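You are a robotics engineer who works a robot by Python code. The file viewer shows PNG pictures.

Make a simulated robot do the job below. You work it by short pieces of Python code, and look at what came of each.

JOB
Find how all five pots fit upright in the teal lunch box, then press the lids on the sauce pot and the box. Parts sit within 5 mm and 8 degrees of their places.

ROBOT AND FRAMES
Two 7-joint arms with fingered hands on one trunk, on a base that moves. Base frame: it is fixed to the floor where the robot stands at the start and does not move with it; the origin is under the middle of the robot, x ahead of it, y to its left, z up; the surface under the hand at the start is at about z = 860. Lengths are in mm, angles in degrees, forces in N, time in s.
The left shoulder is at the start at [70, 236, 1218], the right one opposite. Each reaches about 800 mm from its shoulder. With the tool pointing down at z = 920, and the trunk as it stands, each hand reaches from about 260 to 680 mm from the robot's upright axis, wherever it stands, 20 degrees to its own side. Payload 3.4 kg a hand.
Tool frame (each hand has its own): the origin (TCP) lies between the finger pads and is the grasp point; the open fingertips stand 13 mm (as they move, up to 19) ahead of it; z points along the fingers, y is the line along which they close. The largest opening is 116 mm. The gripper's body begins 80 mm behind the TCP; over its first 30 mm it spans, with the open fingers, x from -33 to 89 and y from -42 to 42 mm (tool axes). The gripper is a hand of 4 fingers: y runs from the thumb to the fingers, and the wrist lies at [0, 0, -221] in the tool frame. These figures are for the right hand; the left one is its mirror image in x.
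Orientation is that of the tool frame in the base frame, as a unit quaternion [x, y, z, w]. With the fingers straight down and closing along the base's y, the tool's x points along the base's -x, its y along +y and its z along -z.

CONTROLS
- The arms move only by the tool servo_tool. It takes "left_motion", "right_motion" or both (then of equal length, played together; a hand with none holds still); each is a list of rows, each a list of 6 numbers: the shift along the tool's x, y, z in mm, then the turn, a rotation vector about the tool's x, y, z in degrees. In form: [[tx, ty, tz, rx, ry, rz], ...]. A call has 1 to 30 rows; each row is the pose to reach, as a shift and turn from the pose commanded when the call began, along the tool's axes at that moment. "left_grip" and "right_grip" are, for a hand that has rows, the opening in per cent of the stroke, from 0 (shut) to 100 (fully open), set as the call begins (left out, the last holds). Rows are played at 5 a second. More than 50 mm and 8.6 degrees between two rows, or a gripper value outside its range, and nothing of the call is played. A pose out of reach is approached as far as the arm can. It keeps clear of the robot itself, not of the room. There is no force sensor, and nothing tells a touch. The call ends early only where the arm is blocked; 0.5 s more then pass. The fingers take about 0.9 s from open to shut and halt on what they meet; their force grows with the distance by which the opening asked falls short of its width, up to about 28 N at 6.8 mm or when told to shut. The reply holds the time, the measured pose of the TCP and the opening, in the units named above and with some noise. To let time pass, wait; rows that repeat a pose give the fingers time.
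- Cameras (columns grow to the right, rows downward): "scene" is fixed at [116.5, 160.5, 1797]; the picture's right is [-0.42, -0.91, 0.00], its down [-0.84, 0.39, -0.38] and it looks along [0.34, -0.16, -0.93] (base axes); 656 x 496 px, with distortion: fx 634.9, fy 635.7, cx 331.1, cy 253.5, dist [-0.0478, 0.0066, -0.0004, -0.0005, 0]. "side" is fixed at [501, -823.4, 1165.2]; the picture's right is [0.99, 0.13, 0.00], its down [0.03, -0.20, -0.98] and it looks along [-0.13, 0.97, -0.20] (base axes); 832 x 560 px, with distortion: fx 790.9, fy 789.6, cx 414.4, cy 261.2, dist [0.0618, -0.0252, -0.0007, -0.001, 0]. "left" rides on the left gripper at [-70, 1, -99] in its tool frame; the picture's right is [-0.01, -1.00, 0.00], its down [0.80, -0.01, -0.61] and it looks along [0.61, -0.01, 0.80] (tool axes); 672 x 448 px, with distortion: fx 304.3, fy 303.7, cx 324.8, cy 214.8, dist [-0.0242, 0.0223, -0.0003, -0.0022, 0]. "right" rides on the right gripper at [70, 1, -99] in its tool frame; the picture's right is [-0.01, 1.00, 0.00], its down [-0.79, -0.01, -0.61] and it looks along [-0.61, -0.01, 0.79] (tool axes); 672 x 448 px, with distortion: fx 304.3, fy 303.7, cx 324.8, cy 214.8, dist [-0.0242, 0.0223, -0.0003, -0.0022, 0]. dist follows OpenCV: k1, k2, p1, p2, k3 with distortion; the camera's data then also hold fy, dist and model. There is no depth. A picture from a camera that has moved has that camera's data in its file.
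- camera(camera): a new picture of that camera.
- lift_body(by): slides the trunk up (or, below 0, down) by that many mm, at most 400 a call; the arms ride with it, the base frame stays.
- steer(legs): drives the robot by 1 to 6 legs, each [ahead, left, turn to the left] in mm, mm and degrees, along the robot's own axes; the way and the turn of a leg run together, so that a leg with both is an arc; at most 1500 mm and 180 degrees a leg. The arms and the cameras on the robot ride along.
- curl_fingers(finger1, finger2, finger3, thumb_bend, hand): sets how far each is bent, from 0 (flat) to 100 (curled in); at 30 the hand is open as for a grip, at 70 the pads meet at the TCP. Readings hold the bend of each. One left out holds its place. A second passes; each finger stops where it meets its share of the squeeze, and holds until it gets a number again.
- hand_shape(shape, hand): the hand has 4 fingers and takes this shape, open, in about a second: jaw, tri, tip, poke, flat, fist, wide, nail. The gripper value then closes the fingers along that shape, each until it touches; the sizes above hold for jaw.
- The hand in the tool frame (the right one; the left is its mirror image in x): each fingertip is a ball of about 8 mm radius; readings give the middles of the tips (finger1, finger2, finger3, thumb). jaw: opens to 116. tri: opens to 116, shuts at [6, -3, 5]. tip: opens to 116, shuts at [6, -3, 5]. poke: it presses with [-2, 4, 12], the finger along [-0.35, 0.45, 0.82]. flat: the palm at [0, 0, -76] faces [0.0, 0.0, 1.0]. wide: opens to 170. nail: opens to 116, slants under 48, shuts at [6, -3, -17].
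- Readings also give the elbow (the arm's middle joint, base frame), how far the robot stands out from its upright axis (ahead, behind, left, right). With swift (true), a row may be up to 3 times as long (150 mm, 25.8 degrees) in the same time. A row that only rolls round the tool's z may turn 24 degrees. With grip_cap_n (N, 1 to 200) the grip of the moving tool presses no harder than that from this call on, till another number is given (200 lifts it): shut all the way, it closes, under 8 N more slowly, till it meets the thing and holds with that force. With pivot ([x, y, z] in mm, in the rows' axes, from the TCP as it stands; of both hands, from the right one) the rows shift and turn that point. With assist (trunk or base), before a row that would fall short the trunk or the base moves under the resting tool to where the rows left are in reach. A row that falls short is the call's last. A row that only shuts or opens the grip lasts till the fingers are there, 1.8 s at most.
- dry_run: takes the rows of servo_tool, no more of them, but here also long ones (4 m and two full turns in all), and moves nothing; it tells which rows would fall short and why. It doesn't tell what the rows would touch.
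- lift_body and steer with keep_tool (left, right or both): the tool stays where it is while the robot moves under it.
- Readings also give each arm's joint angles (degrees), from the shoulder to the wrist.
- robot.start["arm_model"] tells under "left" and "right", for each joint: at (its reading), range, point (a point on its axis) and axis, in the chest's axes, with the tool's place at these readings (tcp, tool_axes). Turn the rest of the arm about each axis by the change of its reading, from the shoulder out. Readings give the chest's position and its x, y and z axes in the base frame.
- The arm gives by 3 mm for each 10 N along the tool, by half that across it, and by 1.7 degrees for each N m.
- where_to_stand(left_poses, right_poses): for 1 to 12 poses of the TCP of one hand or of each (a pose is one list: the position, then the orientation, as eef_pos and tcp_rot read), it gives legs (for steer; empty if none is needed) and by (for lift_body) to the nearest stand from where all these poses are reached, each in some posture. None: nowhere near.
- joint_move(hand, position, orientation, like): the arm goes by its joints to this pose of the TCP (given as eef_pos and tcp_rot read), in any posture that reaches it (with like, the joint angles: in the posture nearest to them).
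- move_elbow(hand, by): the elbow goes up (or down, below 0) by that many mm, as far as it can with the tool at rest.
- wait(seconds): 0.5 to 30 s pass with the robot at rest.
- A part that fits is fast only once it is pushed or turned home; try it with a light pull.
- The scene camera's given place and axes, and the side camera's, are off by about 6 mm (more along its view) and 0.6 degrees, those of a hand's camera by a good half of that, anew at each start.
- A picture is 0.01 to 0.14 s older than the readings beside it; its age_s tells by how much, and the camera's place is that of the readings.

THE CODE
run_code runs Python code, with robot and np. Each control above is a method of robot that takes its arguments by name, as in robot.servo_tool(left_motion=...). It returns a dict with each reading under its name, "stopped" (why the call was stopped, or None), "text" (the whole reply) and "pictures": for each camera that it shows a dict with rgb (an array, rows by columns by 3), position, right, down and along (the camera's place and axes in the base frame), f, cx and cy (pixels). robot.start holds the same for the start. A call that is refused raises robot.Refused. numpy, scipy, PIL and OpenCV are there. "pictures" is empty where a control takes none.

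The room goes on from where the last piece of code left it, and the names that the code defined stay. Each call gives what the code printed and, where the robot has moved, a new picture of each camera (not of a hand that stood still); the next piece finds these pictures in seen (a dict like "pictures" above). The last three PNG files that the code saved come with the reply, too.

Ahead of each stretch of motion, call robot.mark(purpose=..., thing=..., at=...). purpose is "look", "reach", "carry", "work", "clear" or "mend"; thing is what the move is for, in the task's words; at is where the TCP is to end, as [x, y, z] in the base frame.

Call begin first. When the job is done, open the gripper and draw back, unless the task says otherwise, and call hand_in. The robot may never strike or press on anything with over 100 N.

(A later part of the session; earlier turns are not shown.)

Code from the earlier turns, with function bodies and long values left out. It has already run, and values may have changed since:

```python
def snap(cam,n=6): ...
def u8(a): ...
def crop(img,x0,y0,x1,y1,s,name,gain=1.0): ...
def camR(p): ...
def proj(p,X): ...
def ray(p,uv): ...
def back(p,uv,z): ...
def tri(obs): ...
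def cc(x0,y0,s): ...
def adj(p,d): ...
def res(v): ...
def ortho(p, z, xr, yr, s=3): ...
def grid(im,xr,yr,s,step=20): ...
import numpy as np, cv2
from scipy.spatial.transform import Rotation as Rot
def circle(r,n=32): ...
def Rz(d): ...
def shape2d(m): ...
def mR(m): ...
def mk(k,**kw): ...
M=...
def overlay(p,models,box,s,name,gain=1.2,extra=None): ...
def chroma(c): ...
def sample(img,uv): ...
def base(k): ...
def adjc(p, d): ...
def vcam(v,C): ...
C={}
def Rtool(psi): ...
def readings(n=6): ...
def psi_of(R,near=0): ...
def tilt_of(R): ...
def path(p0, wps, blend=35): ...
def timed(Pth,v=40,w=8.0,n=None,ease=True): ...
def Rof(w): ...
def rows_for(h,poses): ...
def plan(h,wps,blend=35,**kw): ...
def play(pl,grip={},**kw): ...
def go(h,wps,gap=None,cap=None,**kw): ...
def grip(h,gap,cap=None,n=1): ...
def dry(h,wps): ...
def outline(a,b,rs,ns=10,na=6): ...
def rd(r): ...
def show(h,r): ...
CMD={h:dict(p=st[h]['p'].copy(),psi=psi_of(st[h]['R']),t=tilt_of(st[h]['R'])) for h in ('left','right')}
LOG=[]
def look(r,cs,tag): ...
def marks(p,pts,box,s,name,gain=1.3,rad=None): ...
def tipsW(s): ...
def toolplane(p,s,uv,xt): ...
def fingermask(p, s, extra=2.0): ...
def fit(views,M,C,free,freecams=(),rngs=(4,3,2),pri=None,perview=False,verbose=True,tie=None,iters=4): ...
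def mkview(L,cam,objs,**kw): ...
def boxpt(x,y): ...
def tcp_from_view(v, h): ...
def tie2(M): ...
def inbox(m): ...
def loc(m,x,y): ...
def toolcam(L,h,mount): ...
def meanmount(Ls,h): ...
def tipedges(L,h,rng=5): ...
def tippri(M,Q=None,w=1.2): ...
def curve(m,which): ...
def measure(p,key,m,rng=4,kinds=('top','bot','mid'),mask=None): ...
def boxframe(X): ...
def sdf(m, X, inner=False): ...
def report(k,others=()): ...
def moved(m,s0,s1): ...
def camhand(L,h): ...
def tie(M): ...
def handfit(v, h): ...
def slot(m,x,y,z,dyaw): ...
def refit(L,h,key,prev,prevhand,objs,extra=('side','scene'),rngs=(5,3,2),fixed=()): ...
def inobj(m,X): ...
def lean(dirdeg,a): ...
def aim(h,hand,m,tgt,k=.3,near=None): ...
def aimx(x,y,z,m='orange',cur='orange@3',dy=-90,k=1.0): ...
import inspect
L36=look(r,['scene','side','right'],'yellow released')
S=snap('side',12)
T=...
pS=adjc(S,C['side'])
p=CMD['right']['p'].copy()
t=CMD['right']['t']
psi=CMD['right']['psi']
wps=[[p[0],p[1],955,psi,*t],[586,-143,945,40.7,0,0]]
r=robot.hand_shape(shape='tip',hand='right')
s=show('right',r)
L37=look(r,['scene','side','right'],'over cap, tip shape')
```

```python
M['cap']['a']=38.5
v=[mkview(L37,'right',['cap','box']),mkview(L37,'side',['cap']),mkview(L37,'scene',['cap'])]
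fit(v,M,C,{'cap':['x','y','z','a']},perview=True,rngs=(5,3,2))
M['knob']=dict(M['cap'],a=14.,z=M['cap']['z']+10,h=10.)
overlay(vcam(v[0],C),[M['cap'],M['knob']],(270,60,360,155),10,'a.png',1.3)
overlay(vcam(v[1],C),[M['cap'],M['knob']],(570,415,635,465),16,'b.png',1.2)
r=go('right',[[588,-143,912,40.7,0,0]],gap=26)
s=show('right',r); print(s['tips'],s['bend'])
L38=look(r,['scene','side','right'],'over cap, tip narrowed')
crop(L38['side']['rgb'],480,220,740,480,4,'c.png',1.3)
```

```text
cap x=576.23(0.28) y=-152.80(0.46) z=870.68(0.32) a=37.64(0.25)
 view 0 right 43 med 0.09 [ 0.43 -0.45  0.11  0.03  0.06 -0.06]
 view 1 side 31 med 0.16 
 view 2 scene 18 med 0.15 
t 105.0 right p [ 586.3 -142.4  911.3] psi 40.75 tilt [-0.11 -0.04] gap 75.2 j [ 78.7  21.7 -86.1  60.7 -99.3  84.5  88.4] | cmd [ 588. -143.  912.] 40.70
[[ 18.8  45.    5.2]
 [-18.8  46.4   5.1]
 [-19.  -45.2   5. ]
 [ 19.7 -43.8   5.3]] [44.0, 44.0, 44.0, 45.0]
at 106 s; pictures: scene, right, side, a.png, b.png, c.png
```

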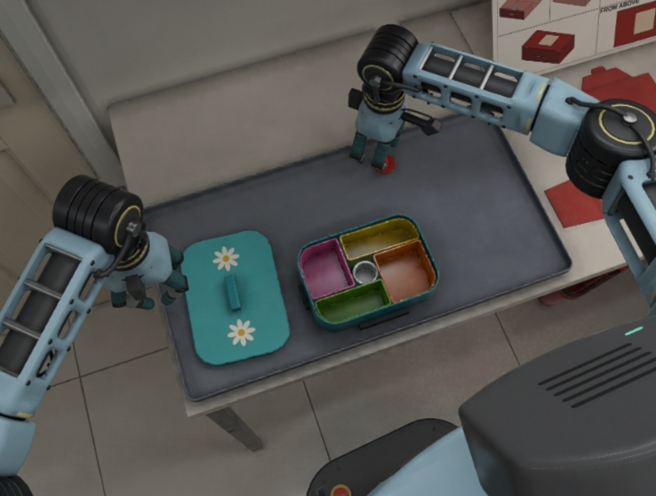

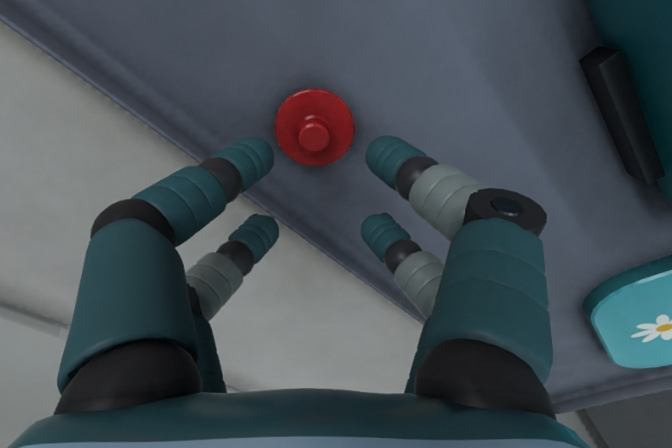

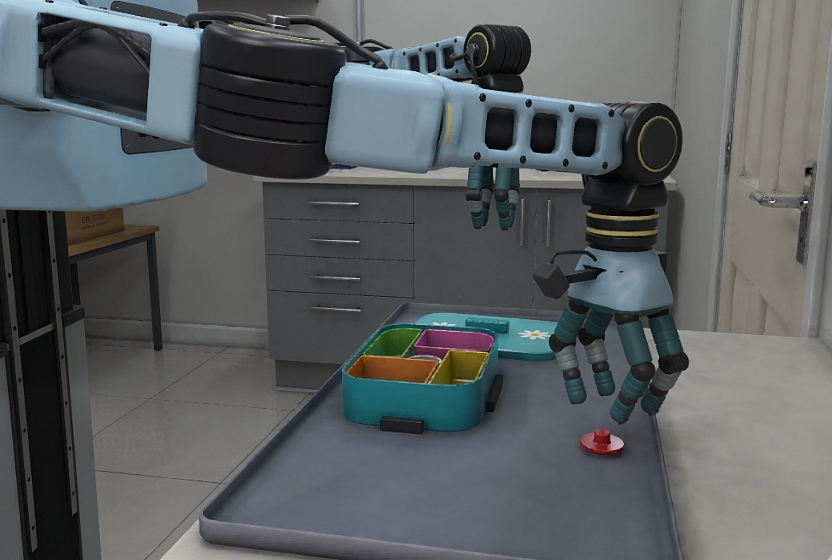

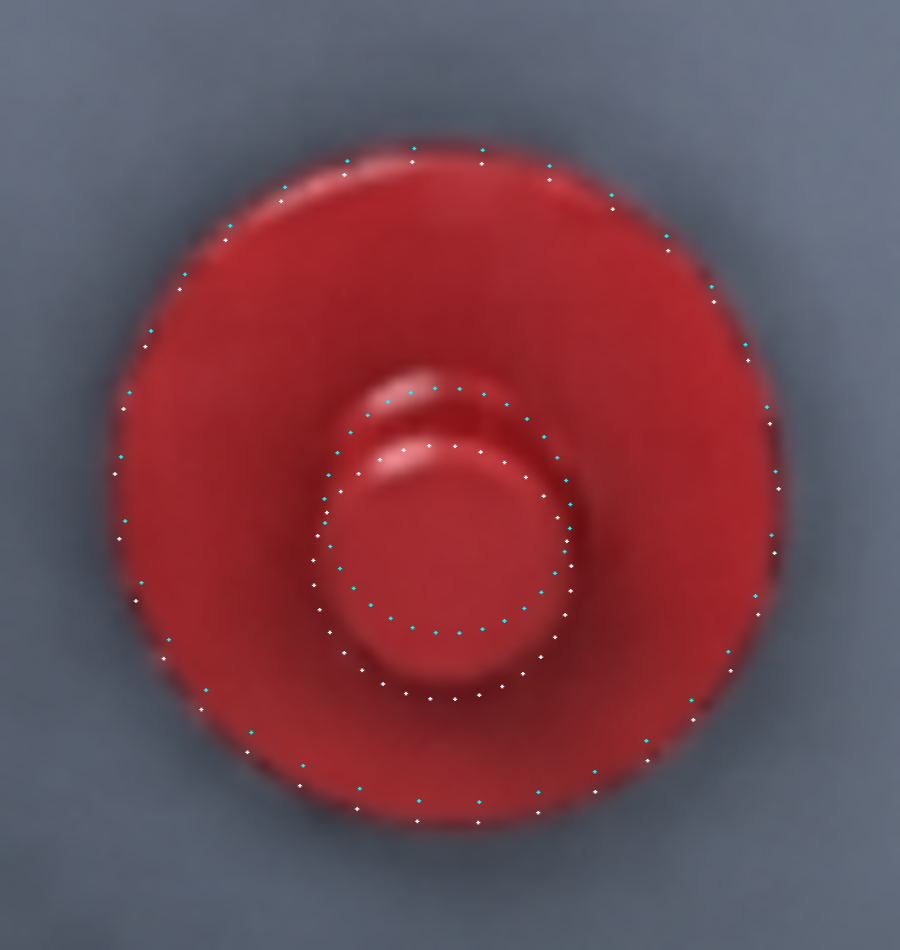

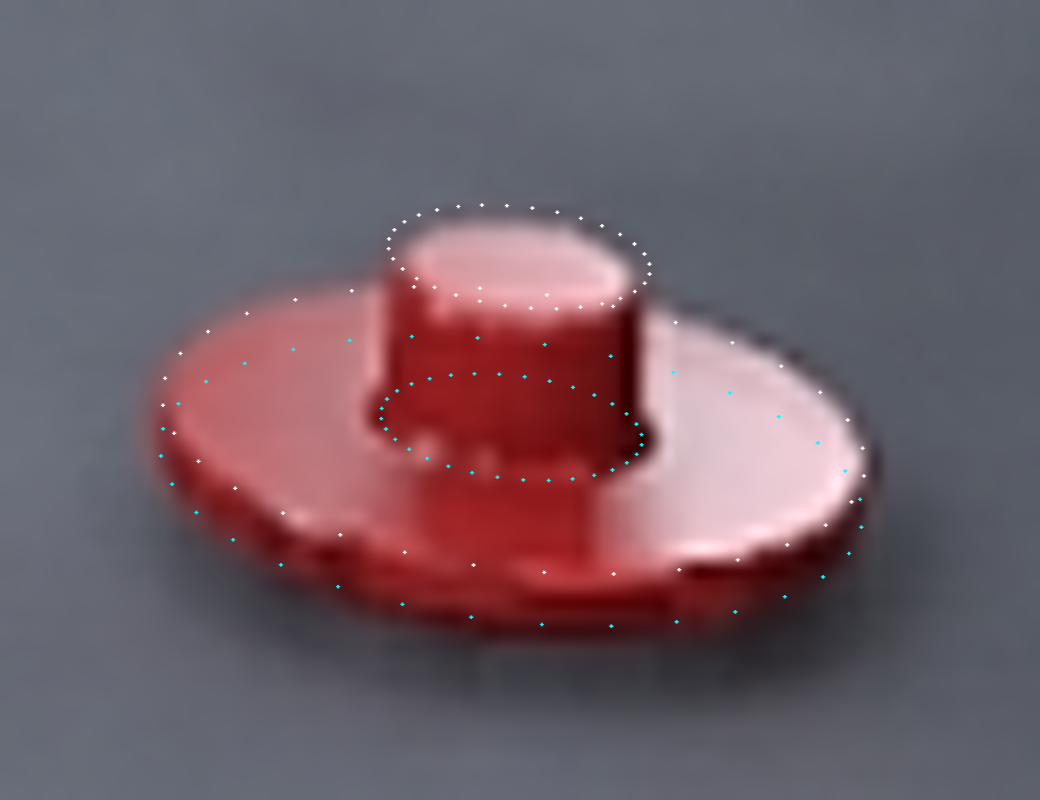

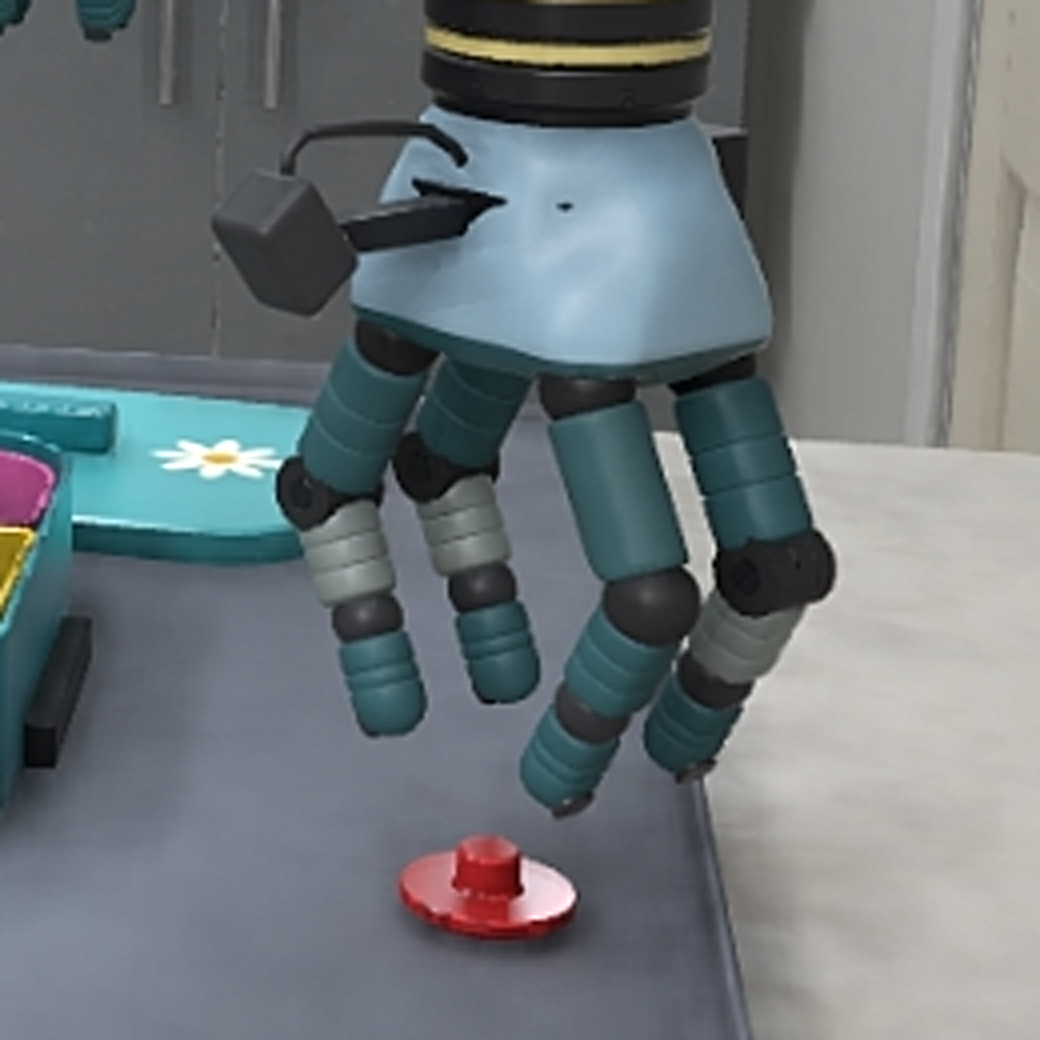

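```python
R0=np.diag([-1.,1,-1])
def Rof(psi,t): return Rot.from_rotvec(np.radians([t[0],t[1],0])).as_matrix()@Rz(psi)@R0
tl=lean(220.7,16); Rc=Rof(40.7,tl); print(psi_of(Rc,40),tilt_of(Rc),tl)
PIN=np.array([19,0,4.5])
P=np.array([M['cap']['x'],M['cap']['y'],893.])
off=CMD['right']['p']-L38['r']['right']['p']; print(off)
tcp=P-Rc@PIN+[1.3,-0.8,0.5]
print(tcp)
print(dry('right',[[*tcp,40.7,*tl]])['text'])
P2=np.array([M['sauce@b']['x'],M['sauce@b']['y'],905.]); print(dry('right',[[*(P2-Rc@PIN),40.7,*tl]])['text'])
r=go('right',[[*tcp,40.7,*tl]],gap=17,v=10)
s=show('right',r); print(s['tips'],s['bend']); print(tipsW(s))
L39=look(r,['scene','side','right'],'above knob')
crop(L39['side']['rgb'],540,370,670,470,8,'c.png',1.3)
crop(L39['right']['rgb'],230,80,410,260,6,'a.png',1.3)
```

```text
40.70000000000001 [ 10.43 -12.13] [np.float64(10.43357446128627), np.float64(-12.13014937916244)]
[ 1.7 -0.6  0.7]
[ 590.44 -142.5   903.06]
Traceback (most recent call last):
  File "code64", line 9, in <module>
    print(dry('right',[[*tcp,40.7,*tl]])['text'])
          ~~~^^^^^^^^^^^^^^^^^^^^^^^^^^^
TypeError: Rof() missing 1 required positional argument: 't'
at 106 s; pictures: none, as the robot has not moved
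```

```python
import dis,types
def uses(code,name):
    if name in code.co_names: yield code
    for c in code.co_consts:
        if isinstance(c,types.CodeType): yield from uses(c,name)
for nm in ['Rof','R0','PIN','P','P2','tl','Rc','off','tcp','S','T','pS']:
    us=[k for k,f in list(globals().items()) if isinstance(f,types.FunctionType) and list(uses(f.__code__,nm))]
    print(nm,us)
for k,f in list(globals().items()):
    if isinstance(f,types.FunctionType):
        for c in uses(f.__code__,'Rof'):
            ins=list(dis.get_instructions(c))
            for i,x in enumerate(ins):
                if x.argval=='Rof': print(k,' '.join(f'{y.opname}:{y.argrepr}' for y in ins[max(0,i-8):i+16])); print()
```

```text
Rof ['rows_for']
R0 ['Rof']
PIN []
P []
P2 []
tl []
Rc []
off []
tcp []
S []
T ['proj', 'curve', 'measure', 'adjc', 'fit', 'tilt_of', 'timed', 'rows_for', 'tipsW', 'fingermask', 'tcp_from_view', 'inbox', 'report', 'moved', 'camhand', 'handfit', 'aim']
pS []
rows_for RESUME: LOAD_GLOBAL:CMD LOAD_FAST:h BINARY_SUBSCR: STORE_FAST:c LOAD_GLOBAL:Rof + NULL LOAD_CONST:0 LOAD_CONST:0 LOAD_CONST:0 LOAD_FAST:c LOAD_CONST:'psi' BINARY_SUBSCR: BUILD_LIST: LOAD_FAST:c LOAD_CONST:'t' BINARY_SUBSCR: LIST_EXTEND: CALL: STORE_FAST:R0 BUILD_LIST: STORE_FAST:rows

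rows_for BINARY_OP:- BINARY_OP:@ LOAD_GLOBAL:np LOAD_ATTR:degrees + NULL|self LOAD_GLOBAL:Rot LOAD_ATTR:from_matrix + NULL|self LOAD_FAST:R0 LOAD_ATTR:T LOAD_GLOBAL:Rof + NULL LOAD_FAST:w CALL: BINARY_OP:@ CALL: LOAD_ATTR:as_rotvec + NULL|self CALL: CALL: BUILD_TUPLE: BINARY_SUBSCR: GET_ITER: LOAD_FAST_AND_CLEAR:a SWAP: BUILD_LIST: SWAP: GET_ITER:
at 106 s; pictures: none, as the robot has not moved
```

```python
def Rof(w): return Rot.from_rotvec(np.radians([w[4],w[5],0])).as_matrix()@Rz(w[3])@np.diag([-1.,1,-1])
c=CMD['right']; print('check',np.degrees(Rot.from_matrix(Rof([0,0,0,c['psi'],*c['t']]).T@L38['r']['right']['R']).as_rotvec()))
d=dry('right',[[*tcp,40.7,*tl]]); 
P2=np.array([M['sauce@b']['x'],M['sauce@b']['y'],905.]); d2=dry('right',[[*(P2-Rc@PIN),40.7,*tl]])
if 'every row is in reach' in d['text'] and 'every row is in reach' in d2['text']:
    r=go('right',[[*tcp,40.7,*tl]],gap=17,v=10)
    s=show('right',r); print(s['tips'],s['bend']); print(tipsW(s))
    L39=look(r,['scene','side','right'],'above knob')
    crop(L39['side']['rgb'],540,370,670,470,8,'c.png',1.3)
    crop(L39['right']['rgb'],230,80,410,260,6,'a.png',1.3)
```

```text
check [ 0.11  0.04 -0.05]
every row is in reach
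right fingertips at the last pose, as now bent (base frame): [[560.0, -133.0, 893.0], [588.0, -110.0, 904.0], [620.0, -148.0, 904.0], [592.0, -171.0, 894.0]]
every row is in reach
right fingertips at the last pose, as now bent (base frame): [[386.0, -13.0, 905.0], [414.0, 11.0, 915.0], [446.0, -27.0, 915.0], [418.0, -50.0, 905.0]]
t 107.0 right p [ 589.  -142.8  904. ] psi 40.79 tilt [ 10.34 -11.98] gap 16.5 j [  73.6   35.   -83.5   78.9 -103.7   68.6   93.2] | cmd [ 590.44 -142.5   903.06] 40.70
[[ 18.7  17.    4.7]
 [-19.2  16.7   4.4]
 [-19.  -15.7   5. ]
 [ 19.2 -15.    4.8]] [64.0, 64.0, 64.0, 65.0]
[[ 565.24 -140.84  894.38]
 [ 592.99 -117.3   905.01]
 [ 614.13 -141.85  904.37]
 [ 585.8  -165.37  894.14]]
at 107 s; pictures: scene, right, side, c.png, a.png
```

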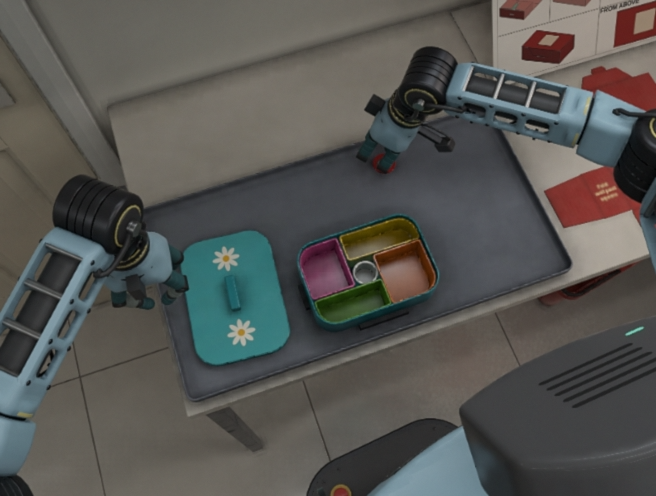

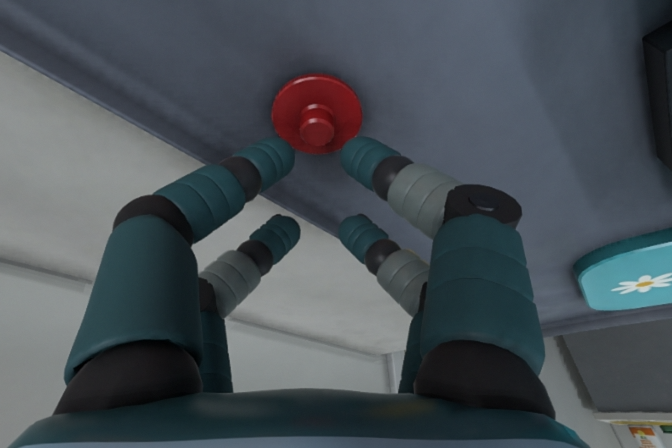

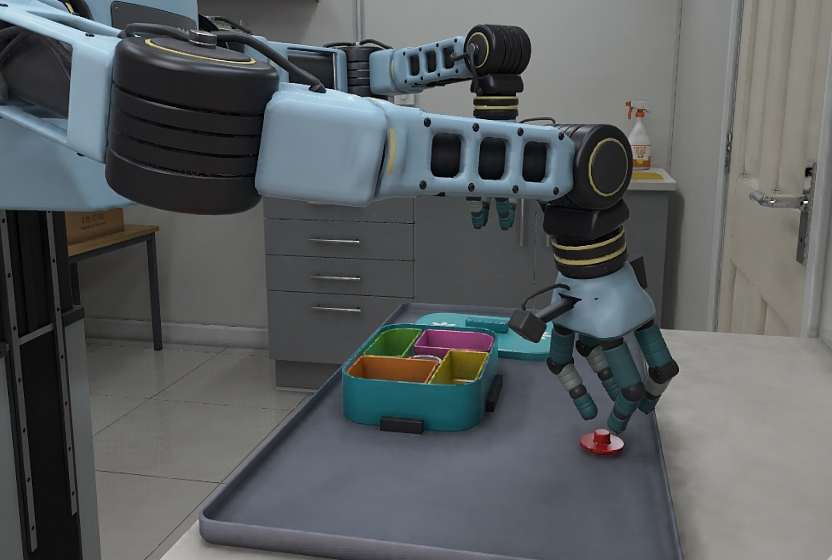

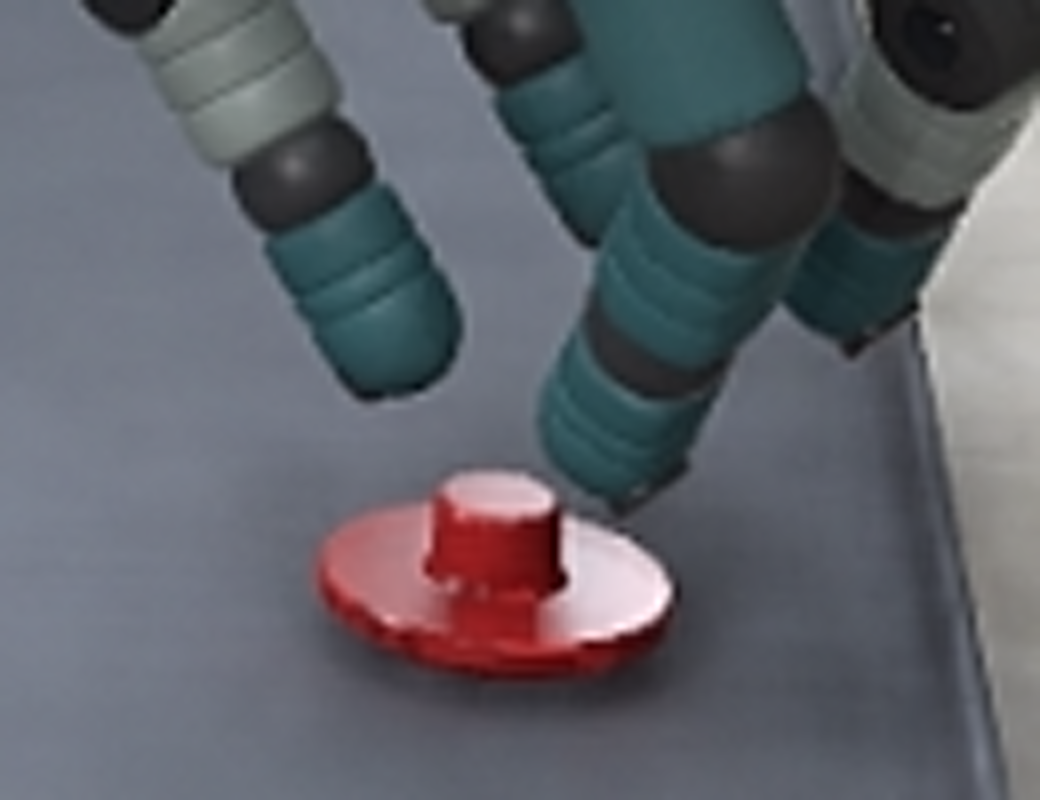

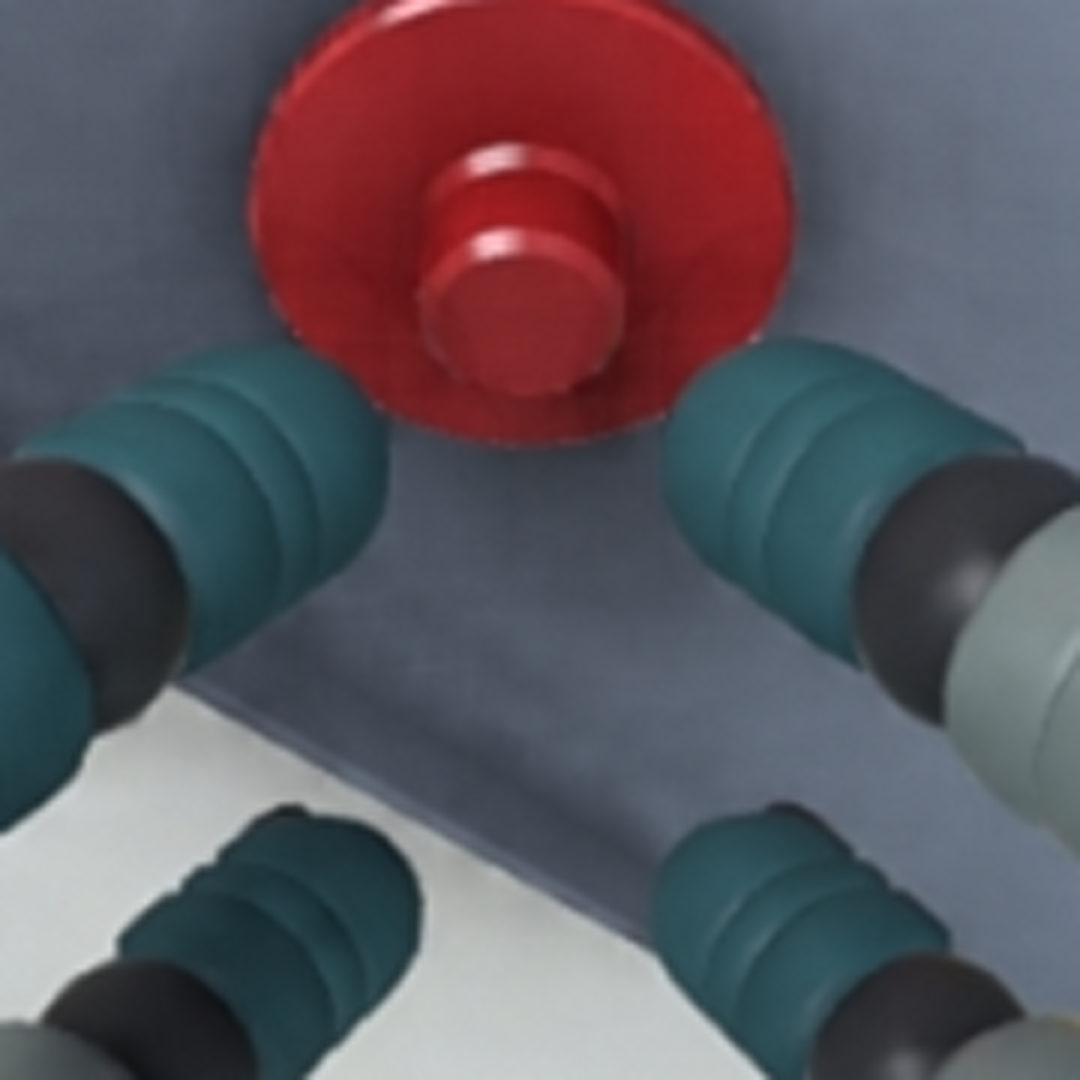

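```python
v=[mkview(L39,'right',['cap']),mkview(L37,'right',['cap','box']),mkview(L38,'right',['cap','box']),mkview(L37,'side',['cap']),mkview(L37,'scene',['cap'])]
fit(v,M,C,{'cap':['x','y','z','a']},perview=True,rngs=(5,3,2))
hd=handfit(v[0],'right'); print(hd['p'],psi_of(hd['R'],40),tilt_of(hd['R']))
M['knob']=dict(M['cap'],a=13.4,z=M['cap']['z']+9.3,h=9.3)
tipsT=np.array([[19,16.3,4.7],[19,-16.2,4.7]]); TW=hd['p']+tipsT@hd['R'].T; print(TW,TW.mean(0))
overlay(vcam(v[0],C),[M['cap'],M['knob']],(250,60,390,190),8,'a.png',1.3)
marks(vcam(v[0],C),TW,(230,80,410,200),6,'b.png',1.5,rad=8)
marks(adjc(L39['side'],C['side']),TW,(560,380,650,465),12,'c.png',1.5,rad=8)
```

```text
cap x=576.14(0.26) y=-153.86(0.45) z=871.09(0.33) a=37.57(0.18)
 view 0 right 30 med 0.16 [ 0.83  0.13  0.28 -0.01  0.04  0.01]
 view 1 right 43 med 0.09 [-0.19 -0.8  -0.33  0.06  0.03 -0.07]
 view 2 right 33 med 0.12 [ 0.79  0.52 -0.18 -0.03  0.05  0.01]
 view 3 side 31 med 0.21 
 view 4 scene 19 med 0.49 
[ 588.44 -142.93  903.9 ] 40.69519214577923 [ 10.32 -12.1 ]
[[ 564.94 -141.65  894.15]
 [ 586.12 -166.29  894.19]] [ 575.53 -153.97  894.17]
at 107 s; pictures: a.png, b.png, c.png
```

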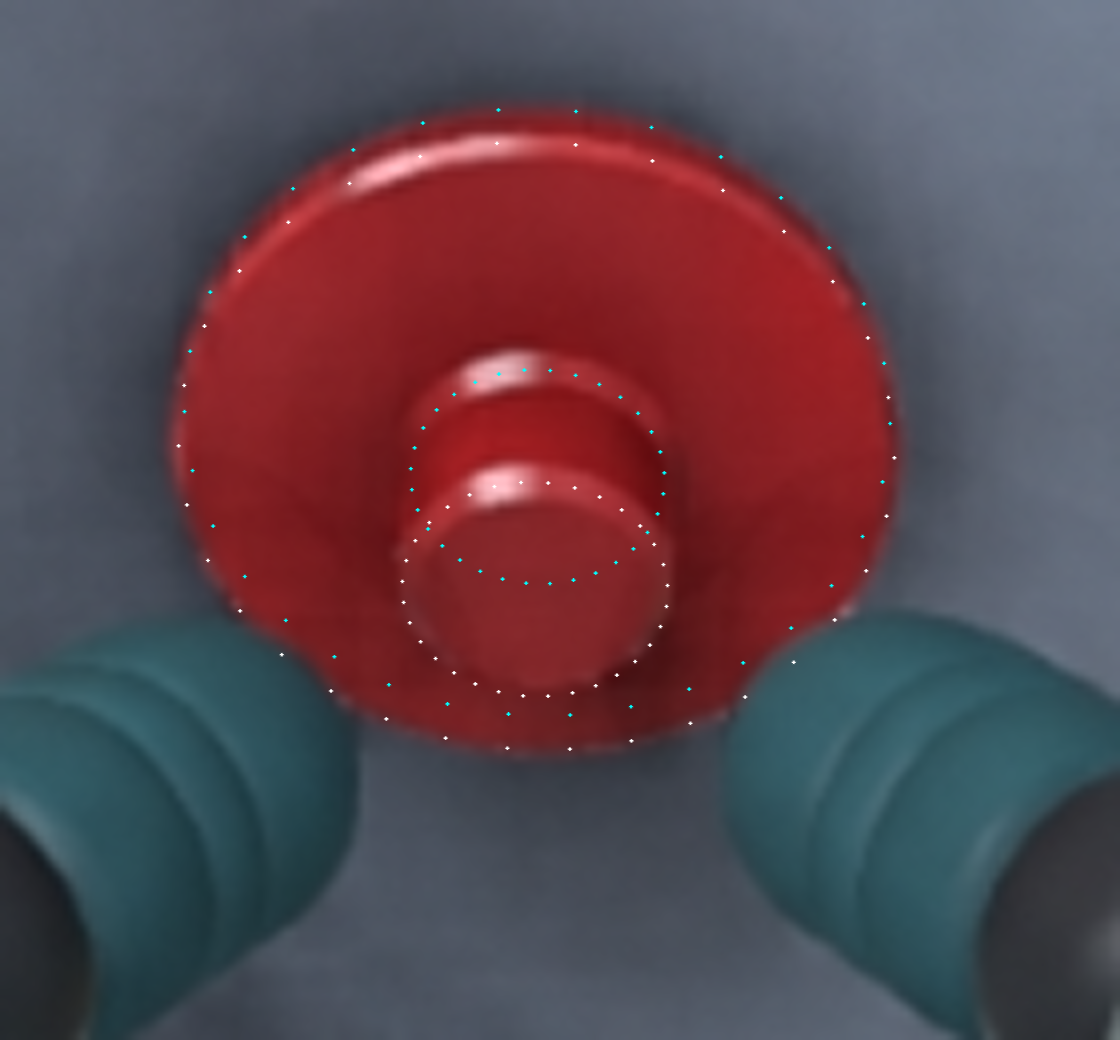

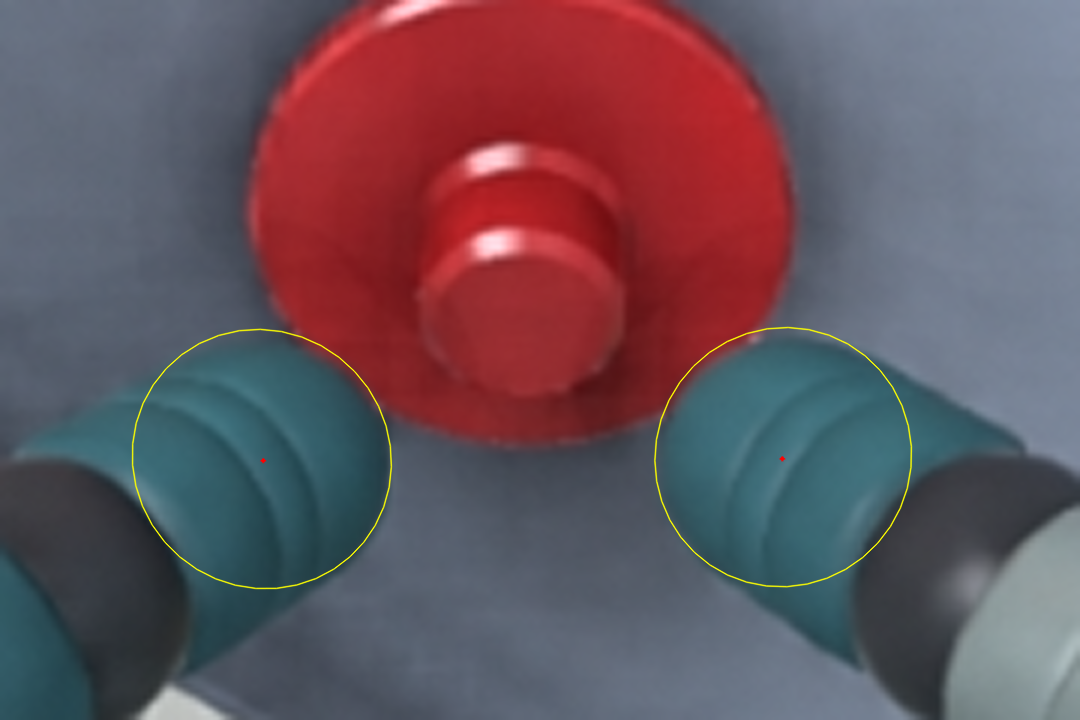

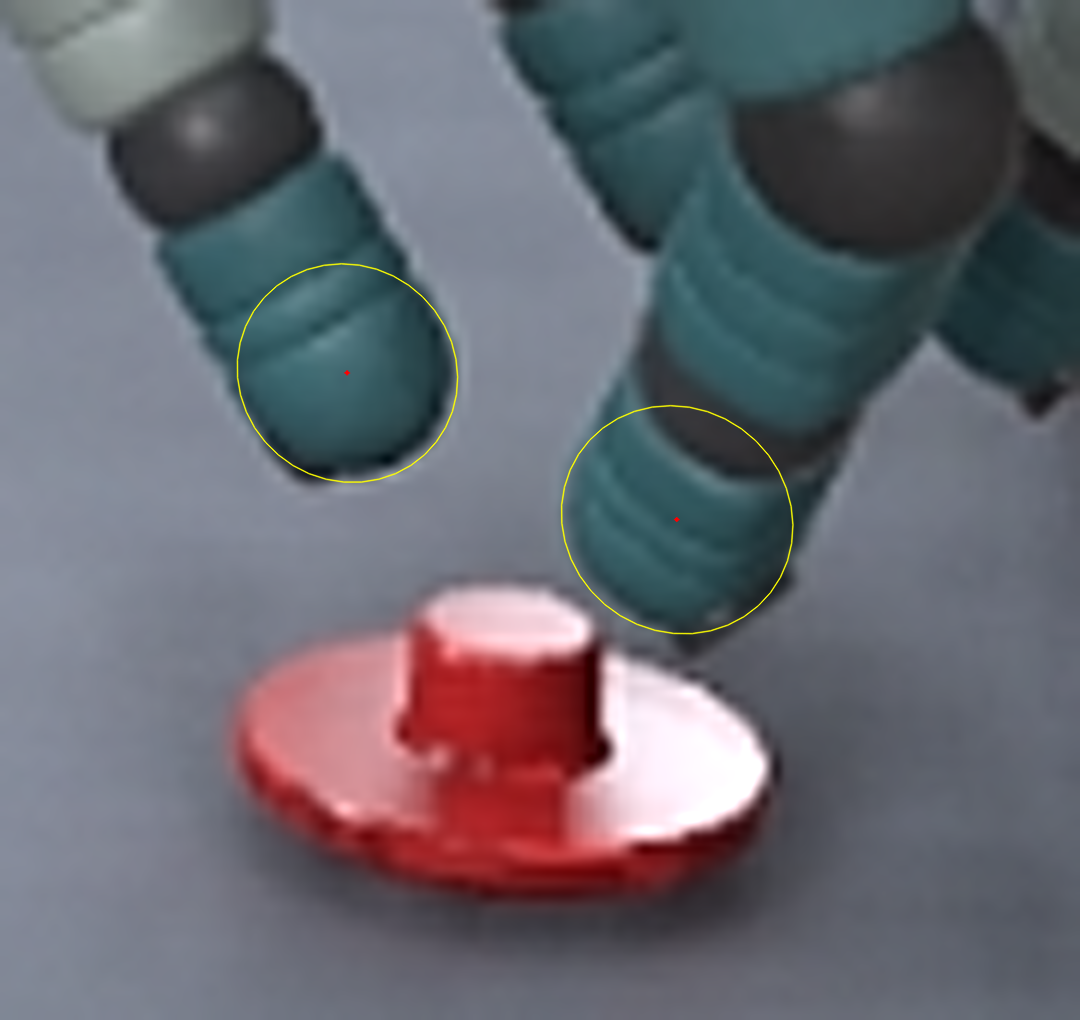

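```python
p=CMD['right']['p'].copy()
r=go('right',[[p[0]+0.5,p[1]+0.1,p[2]-14.8,40.7,*tl]],gap=13.8,v=4)
s=show('right',r); print(s['tips'],s['bend']); print(tipsW(s))
r=grip('right',0,cap=7,n=2)
s=show('right',r); print(s['tips'],s['bend']); print(tipsW(s))
L40=look(r,['scene','side','right'],'knob pinched')
crop(L40['side']['rgb'],560,390,650,465,12,'c.png',1.4)
crop(L40['right']['rgb'],240,90,400,250,7,'a.png',1.4)
```

```text
t 108.4 right p [ 590.3 -142.3  891.6] psi 40.63 tilt [ 10.32 -11.99] gap 14.0 j [  72.5   34.1  -83.8   77.  -104.1   67.2   92.4] | cmd [ 590.94 -142.4   888.26] 40.70
[[ 18.5  15.5   5.4]
 [-19.   15.2   5.1]
 [-18.6 -15.5   3.5]
 [ 19.3 -15.8   5. ]] [65.0, 65.0, 65.0, 65.0]
[[ 567.81 -141.17  881.37]
 [ 595.33 -117.95  891.88]
 [ 614.7  -141.78  893.3 ]
 [ 587.53 -165.49  881.52]]
t 109.5 right p [ 590.2 -142.3  891.3] psi 40.79 tilt [ 10.34 -11.98] gap 6.7 j [  72.5   34.1  -83.9   77.  -104.2   67.2   92.4] | cmd [ 590.94 -142.4   888.26] 40.70
[[ 18.9  13.8   3.7]
 [-19.    7.1   4. ]
 [-19.4  -7.4   3.6]
 [ 18.2 -13.2   4.6]] [66.0, 71.0, 71.0, 66.0]
[[ 568.18 -143.07  882.59]
 [ 600.23 -124.27  892.63]
 [ 609.91 -135.07  893.13]
 [ 586.52 -162.91  881.91]]
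at 109 s; pictures: scene, right, side, c.png, a.png
```

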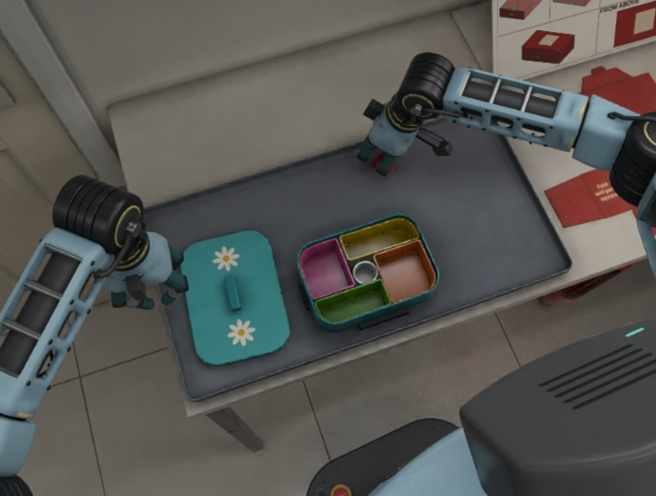

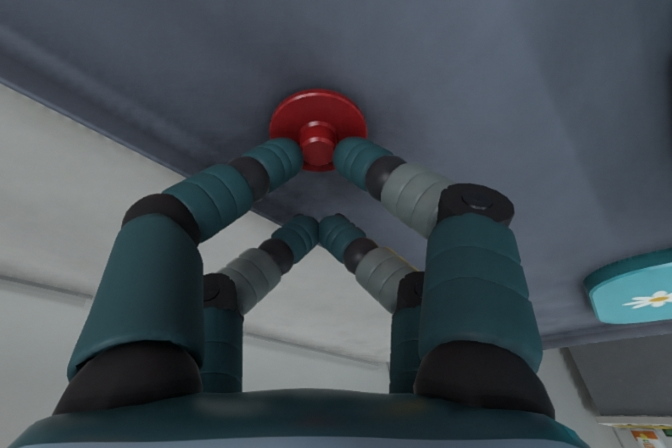

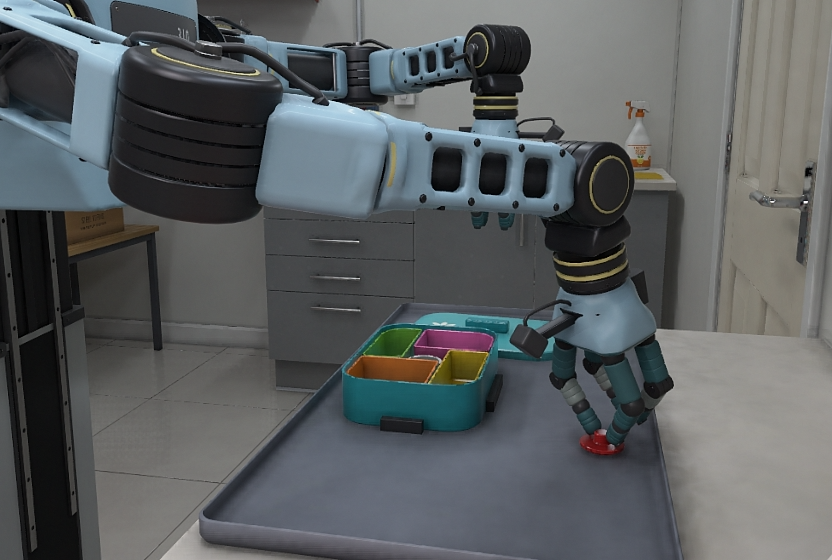

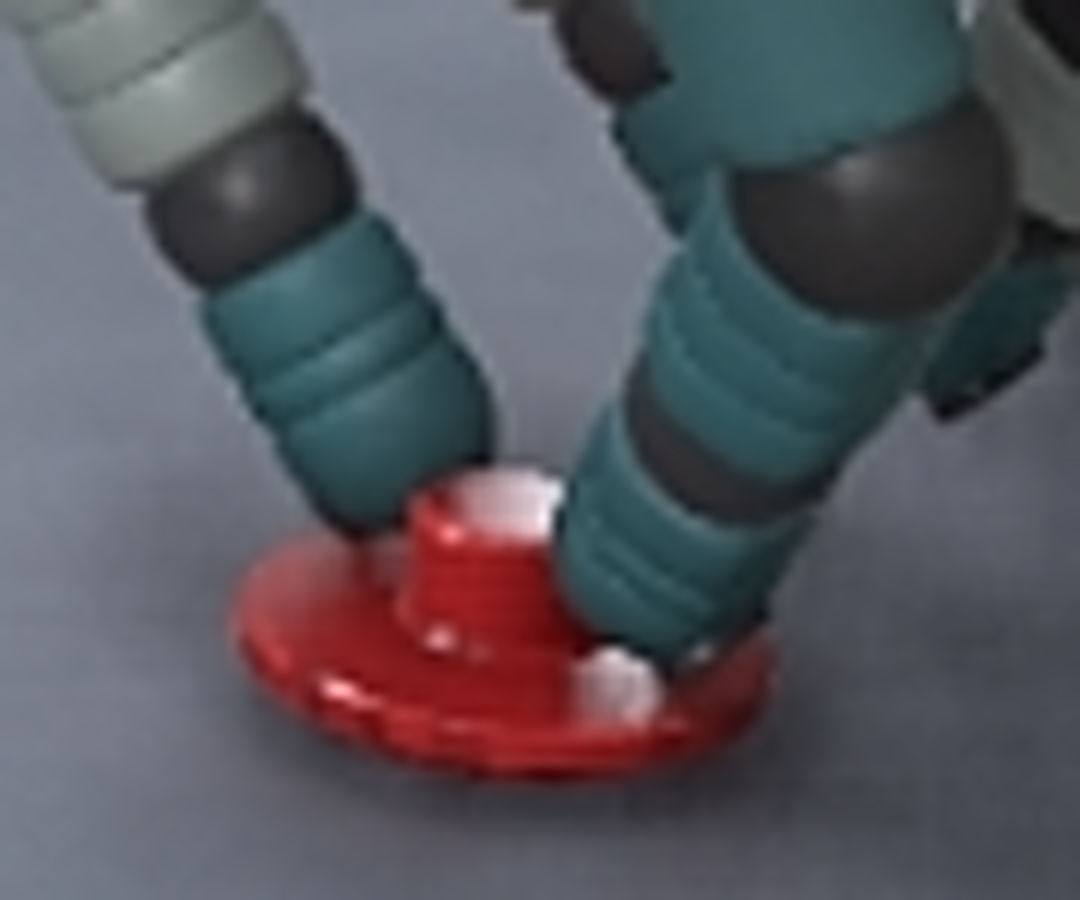

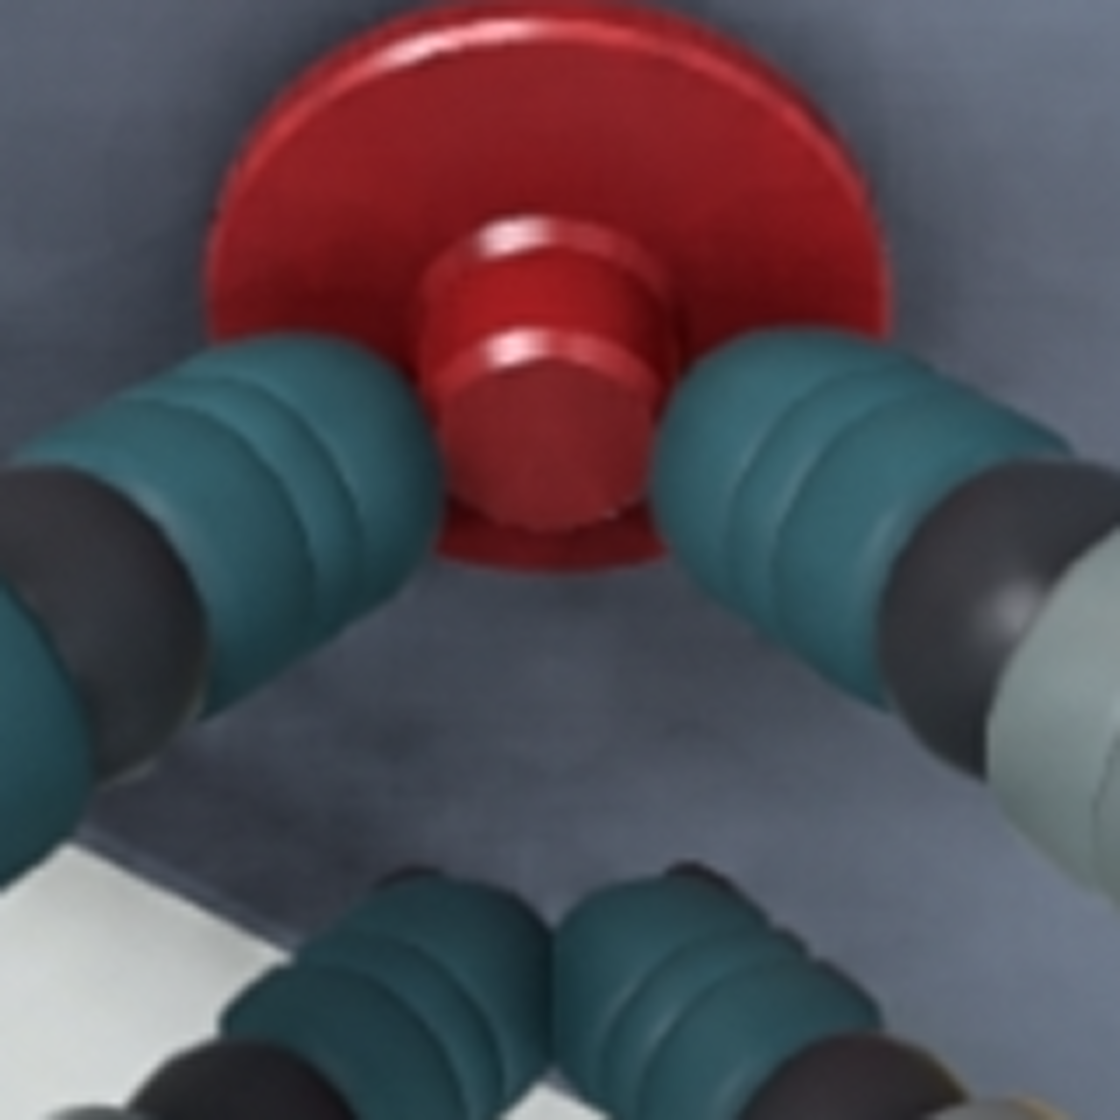

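```python
p=CMD['right']['p'].copy()
robot.mark(purpose='carry',thing='sauce pot lid',at=[416.5,-22.,919.])
r=go('right',[[p[0],p[1],p[2]+14,40.7,*tl]],v=4)
s=show('right',r); print(s['tips'],s['bend']); print(tipsW(s))
L41=look(r,['scene','side','right'],'cap lifted')
crop(L41['side']['rgb'],560,385,650,465,12,'c.png',1.4)
crop(L41['right']['rgb'],240,70,400,230,7,'a.png',1.4)
```

```text
t 111.0 right p [ 589.5 -143.1  903.9] psi 40.64 tilt [ 10.36 -12.1 ] gap 6.8 j [  73.5   34.8  -83.3   78.5 -103.7   68.6   93. ] | cmd [ 590.94 -142.4   902.26] 40.70
[[ 19.   13.5   3.2]
 [-19.8   6.1   5. ]
 [-18.7  -5.6   3.3]
 [ 18.2 -11.8   4.1]] [67.0, 71.0, 71.0, 67.0]
[[ 567.51 -144.18  895.61]
 [ 601.02 -125.18  904.52]
 [ 607.48 -135.05  905.86]
 [ 584.76 -162.72  894.97]]
at 111 s; pictures: scene, right, side, c.png, a.png
```

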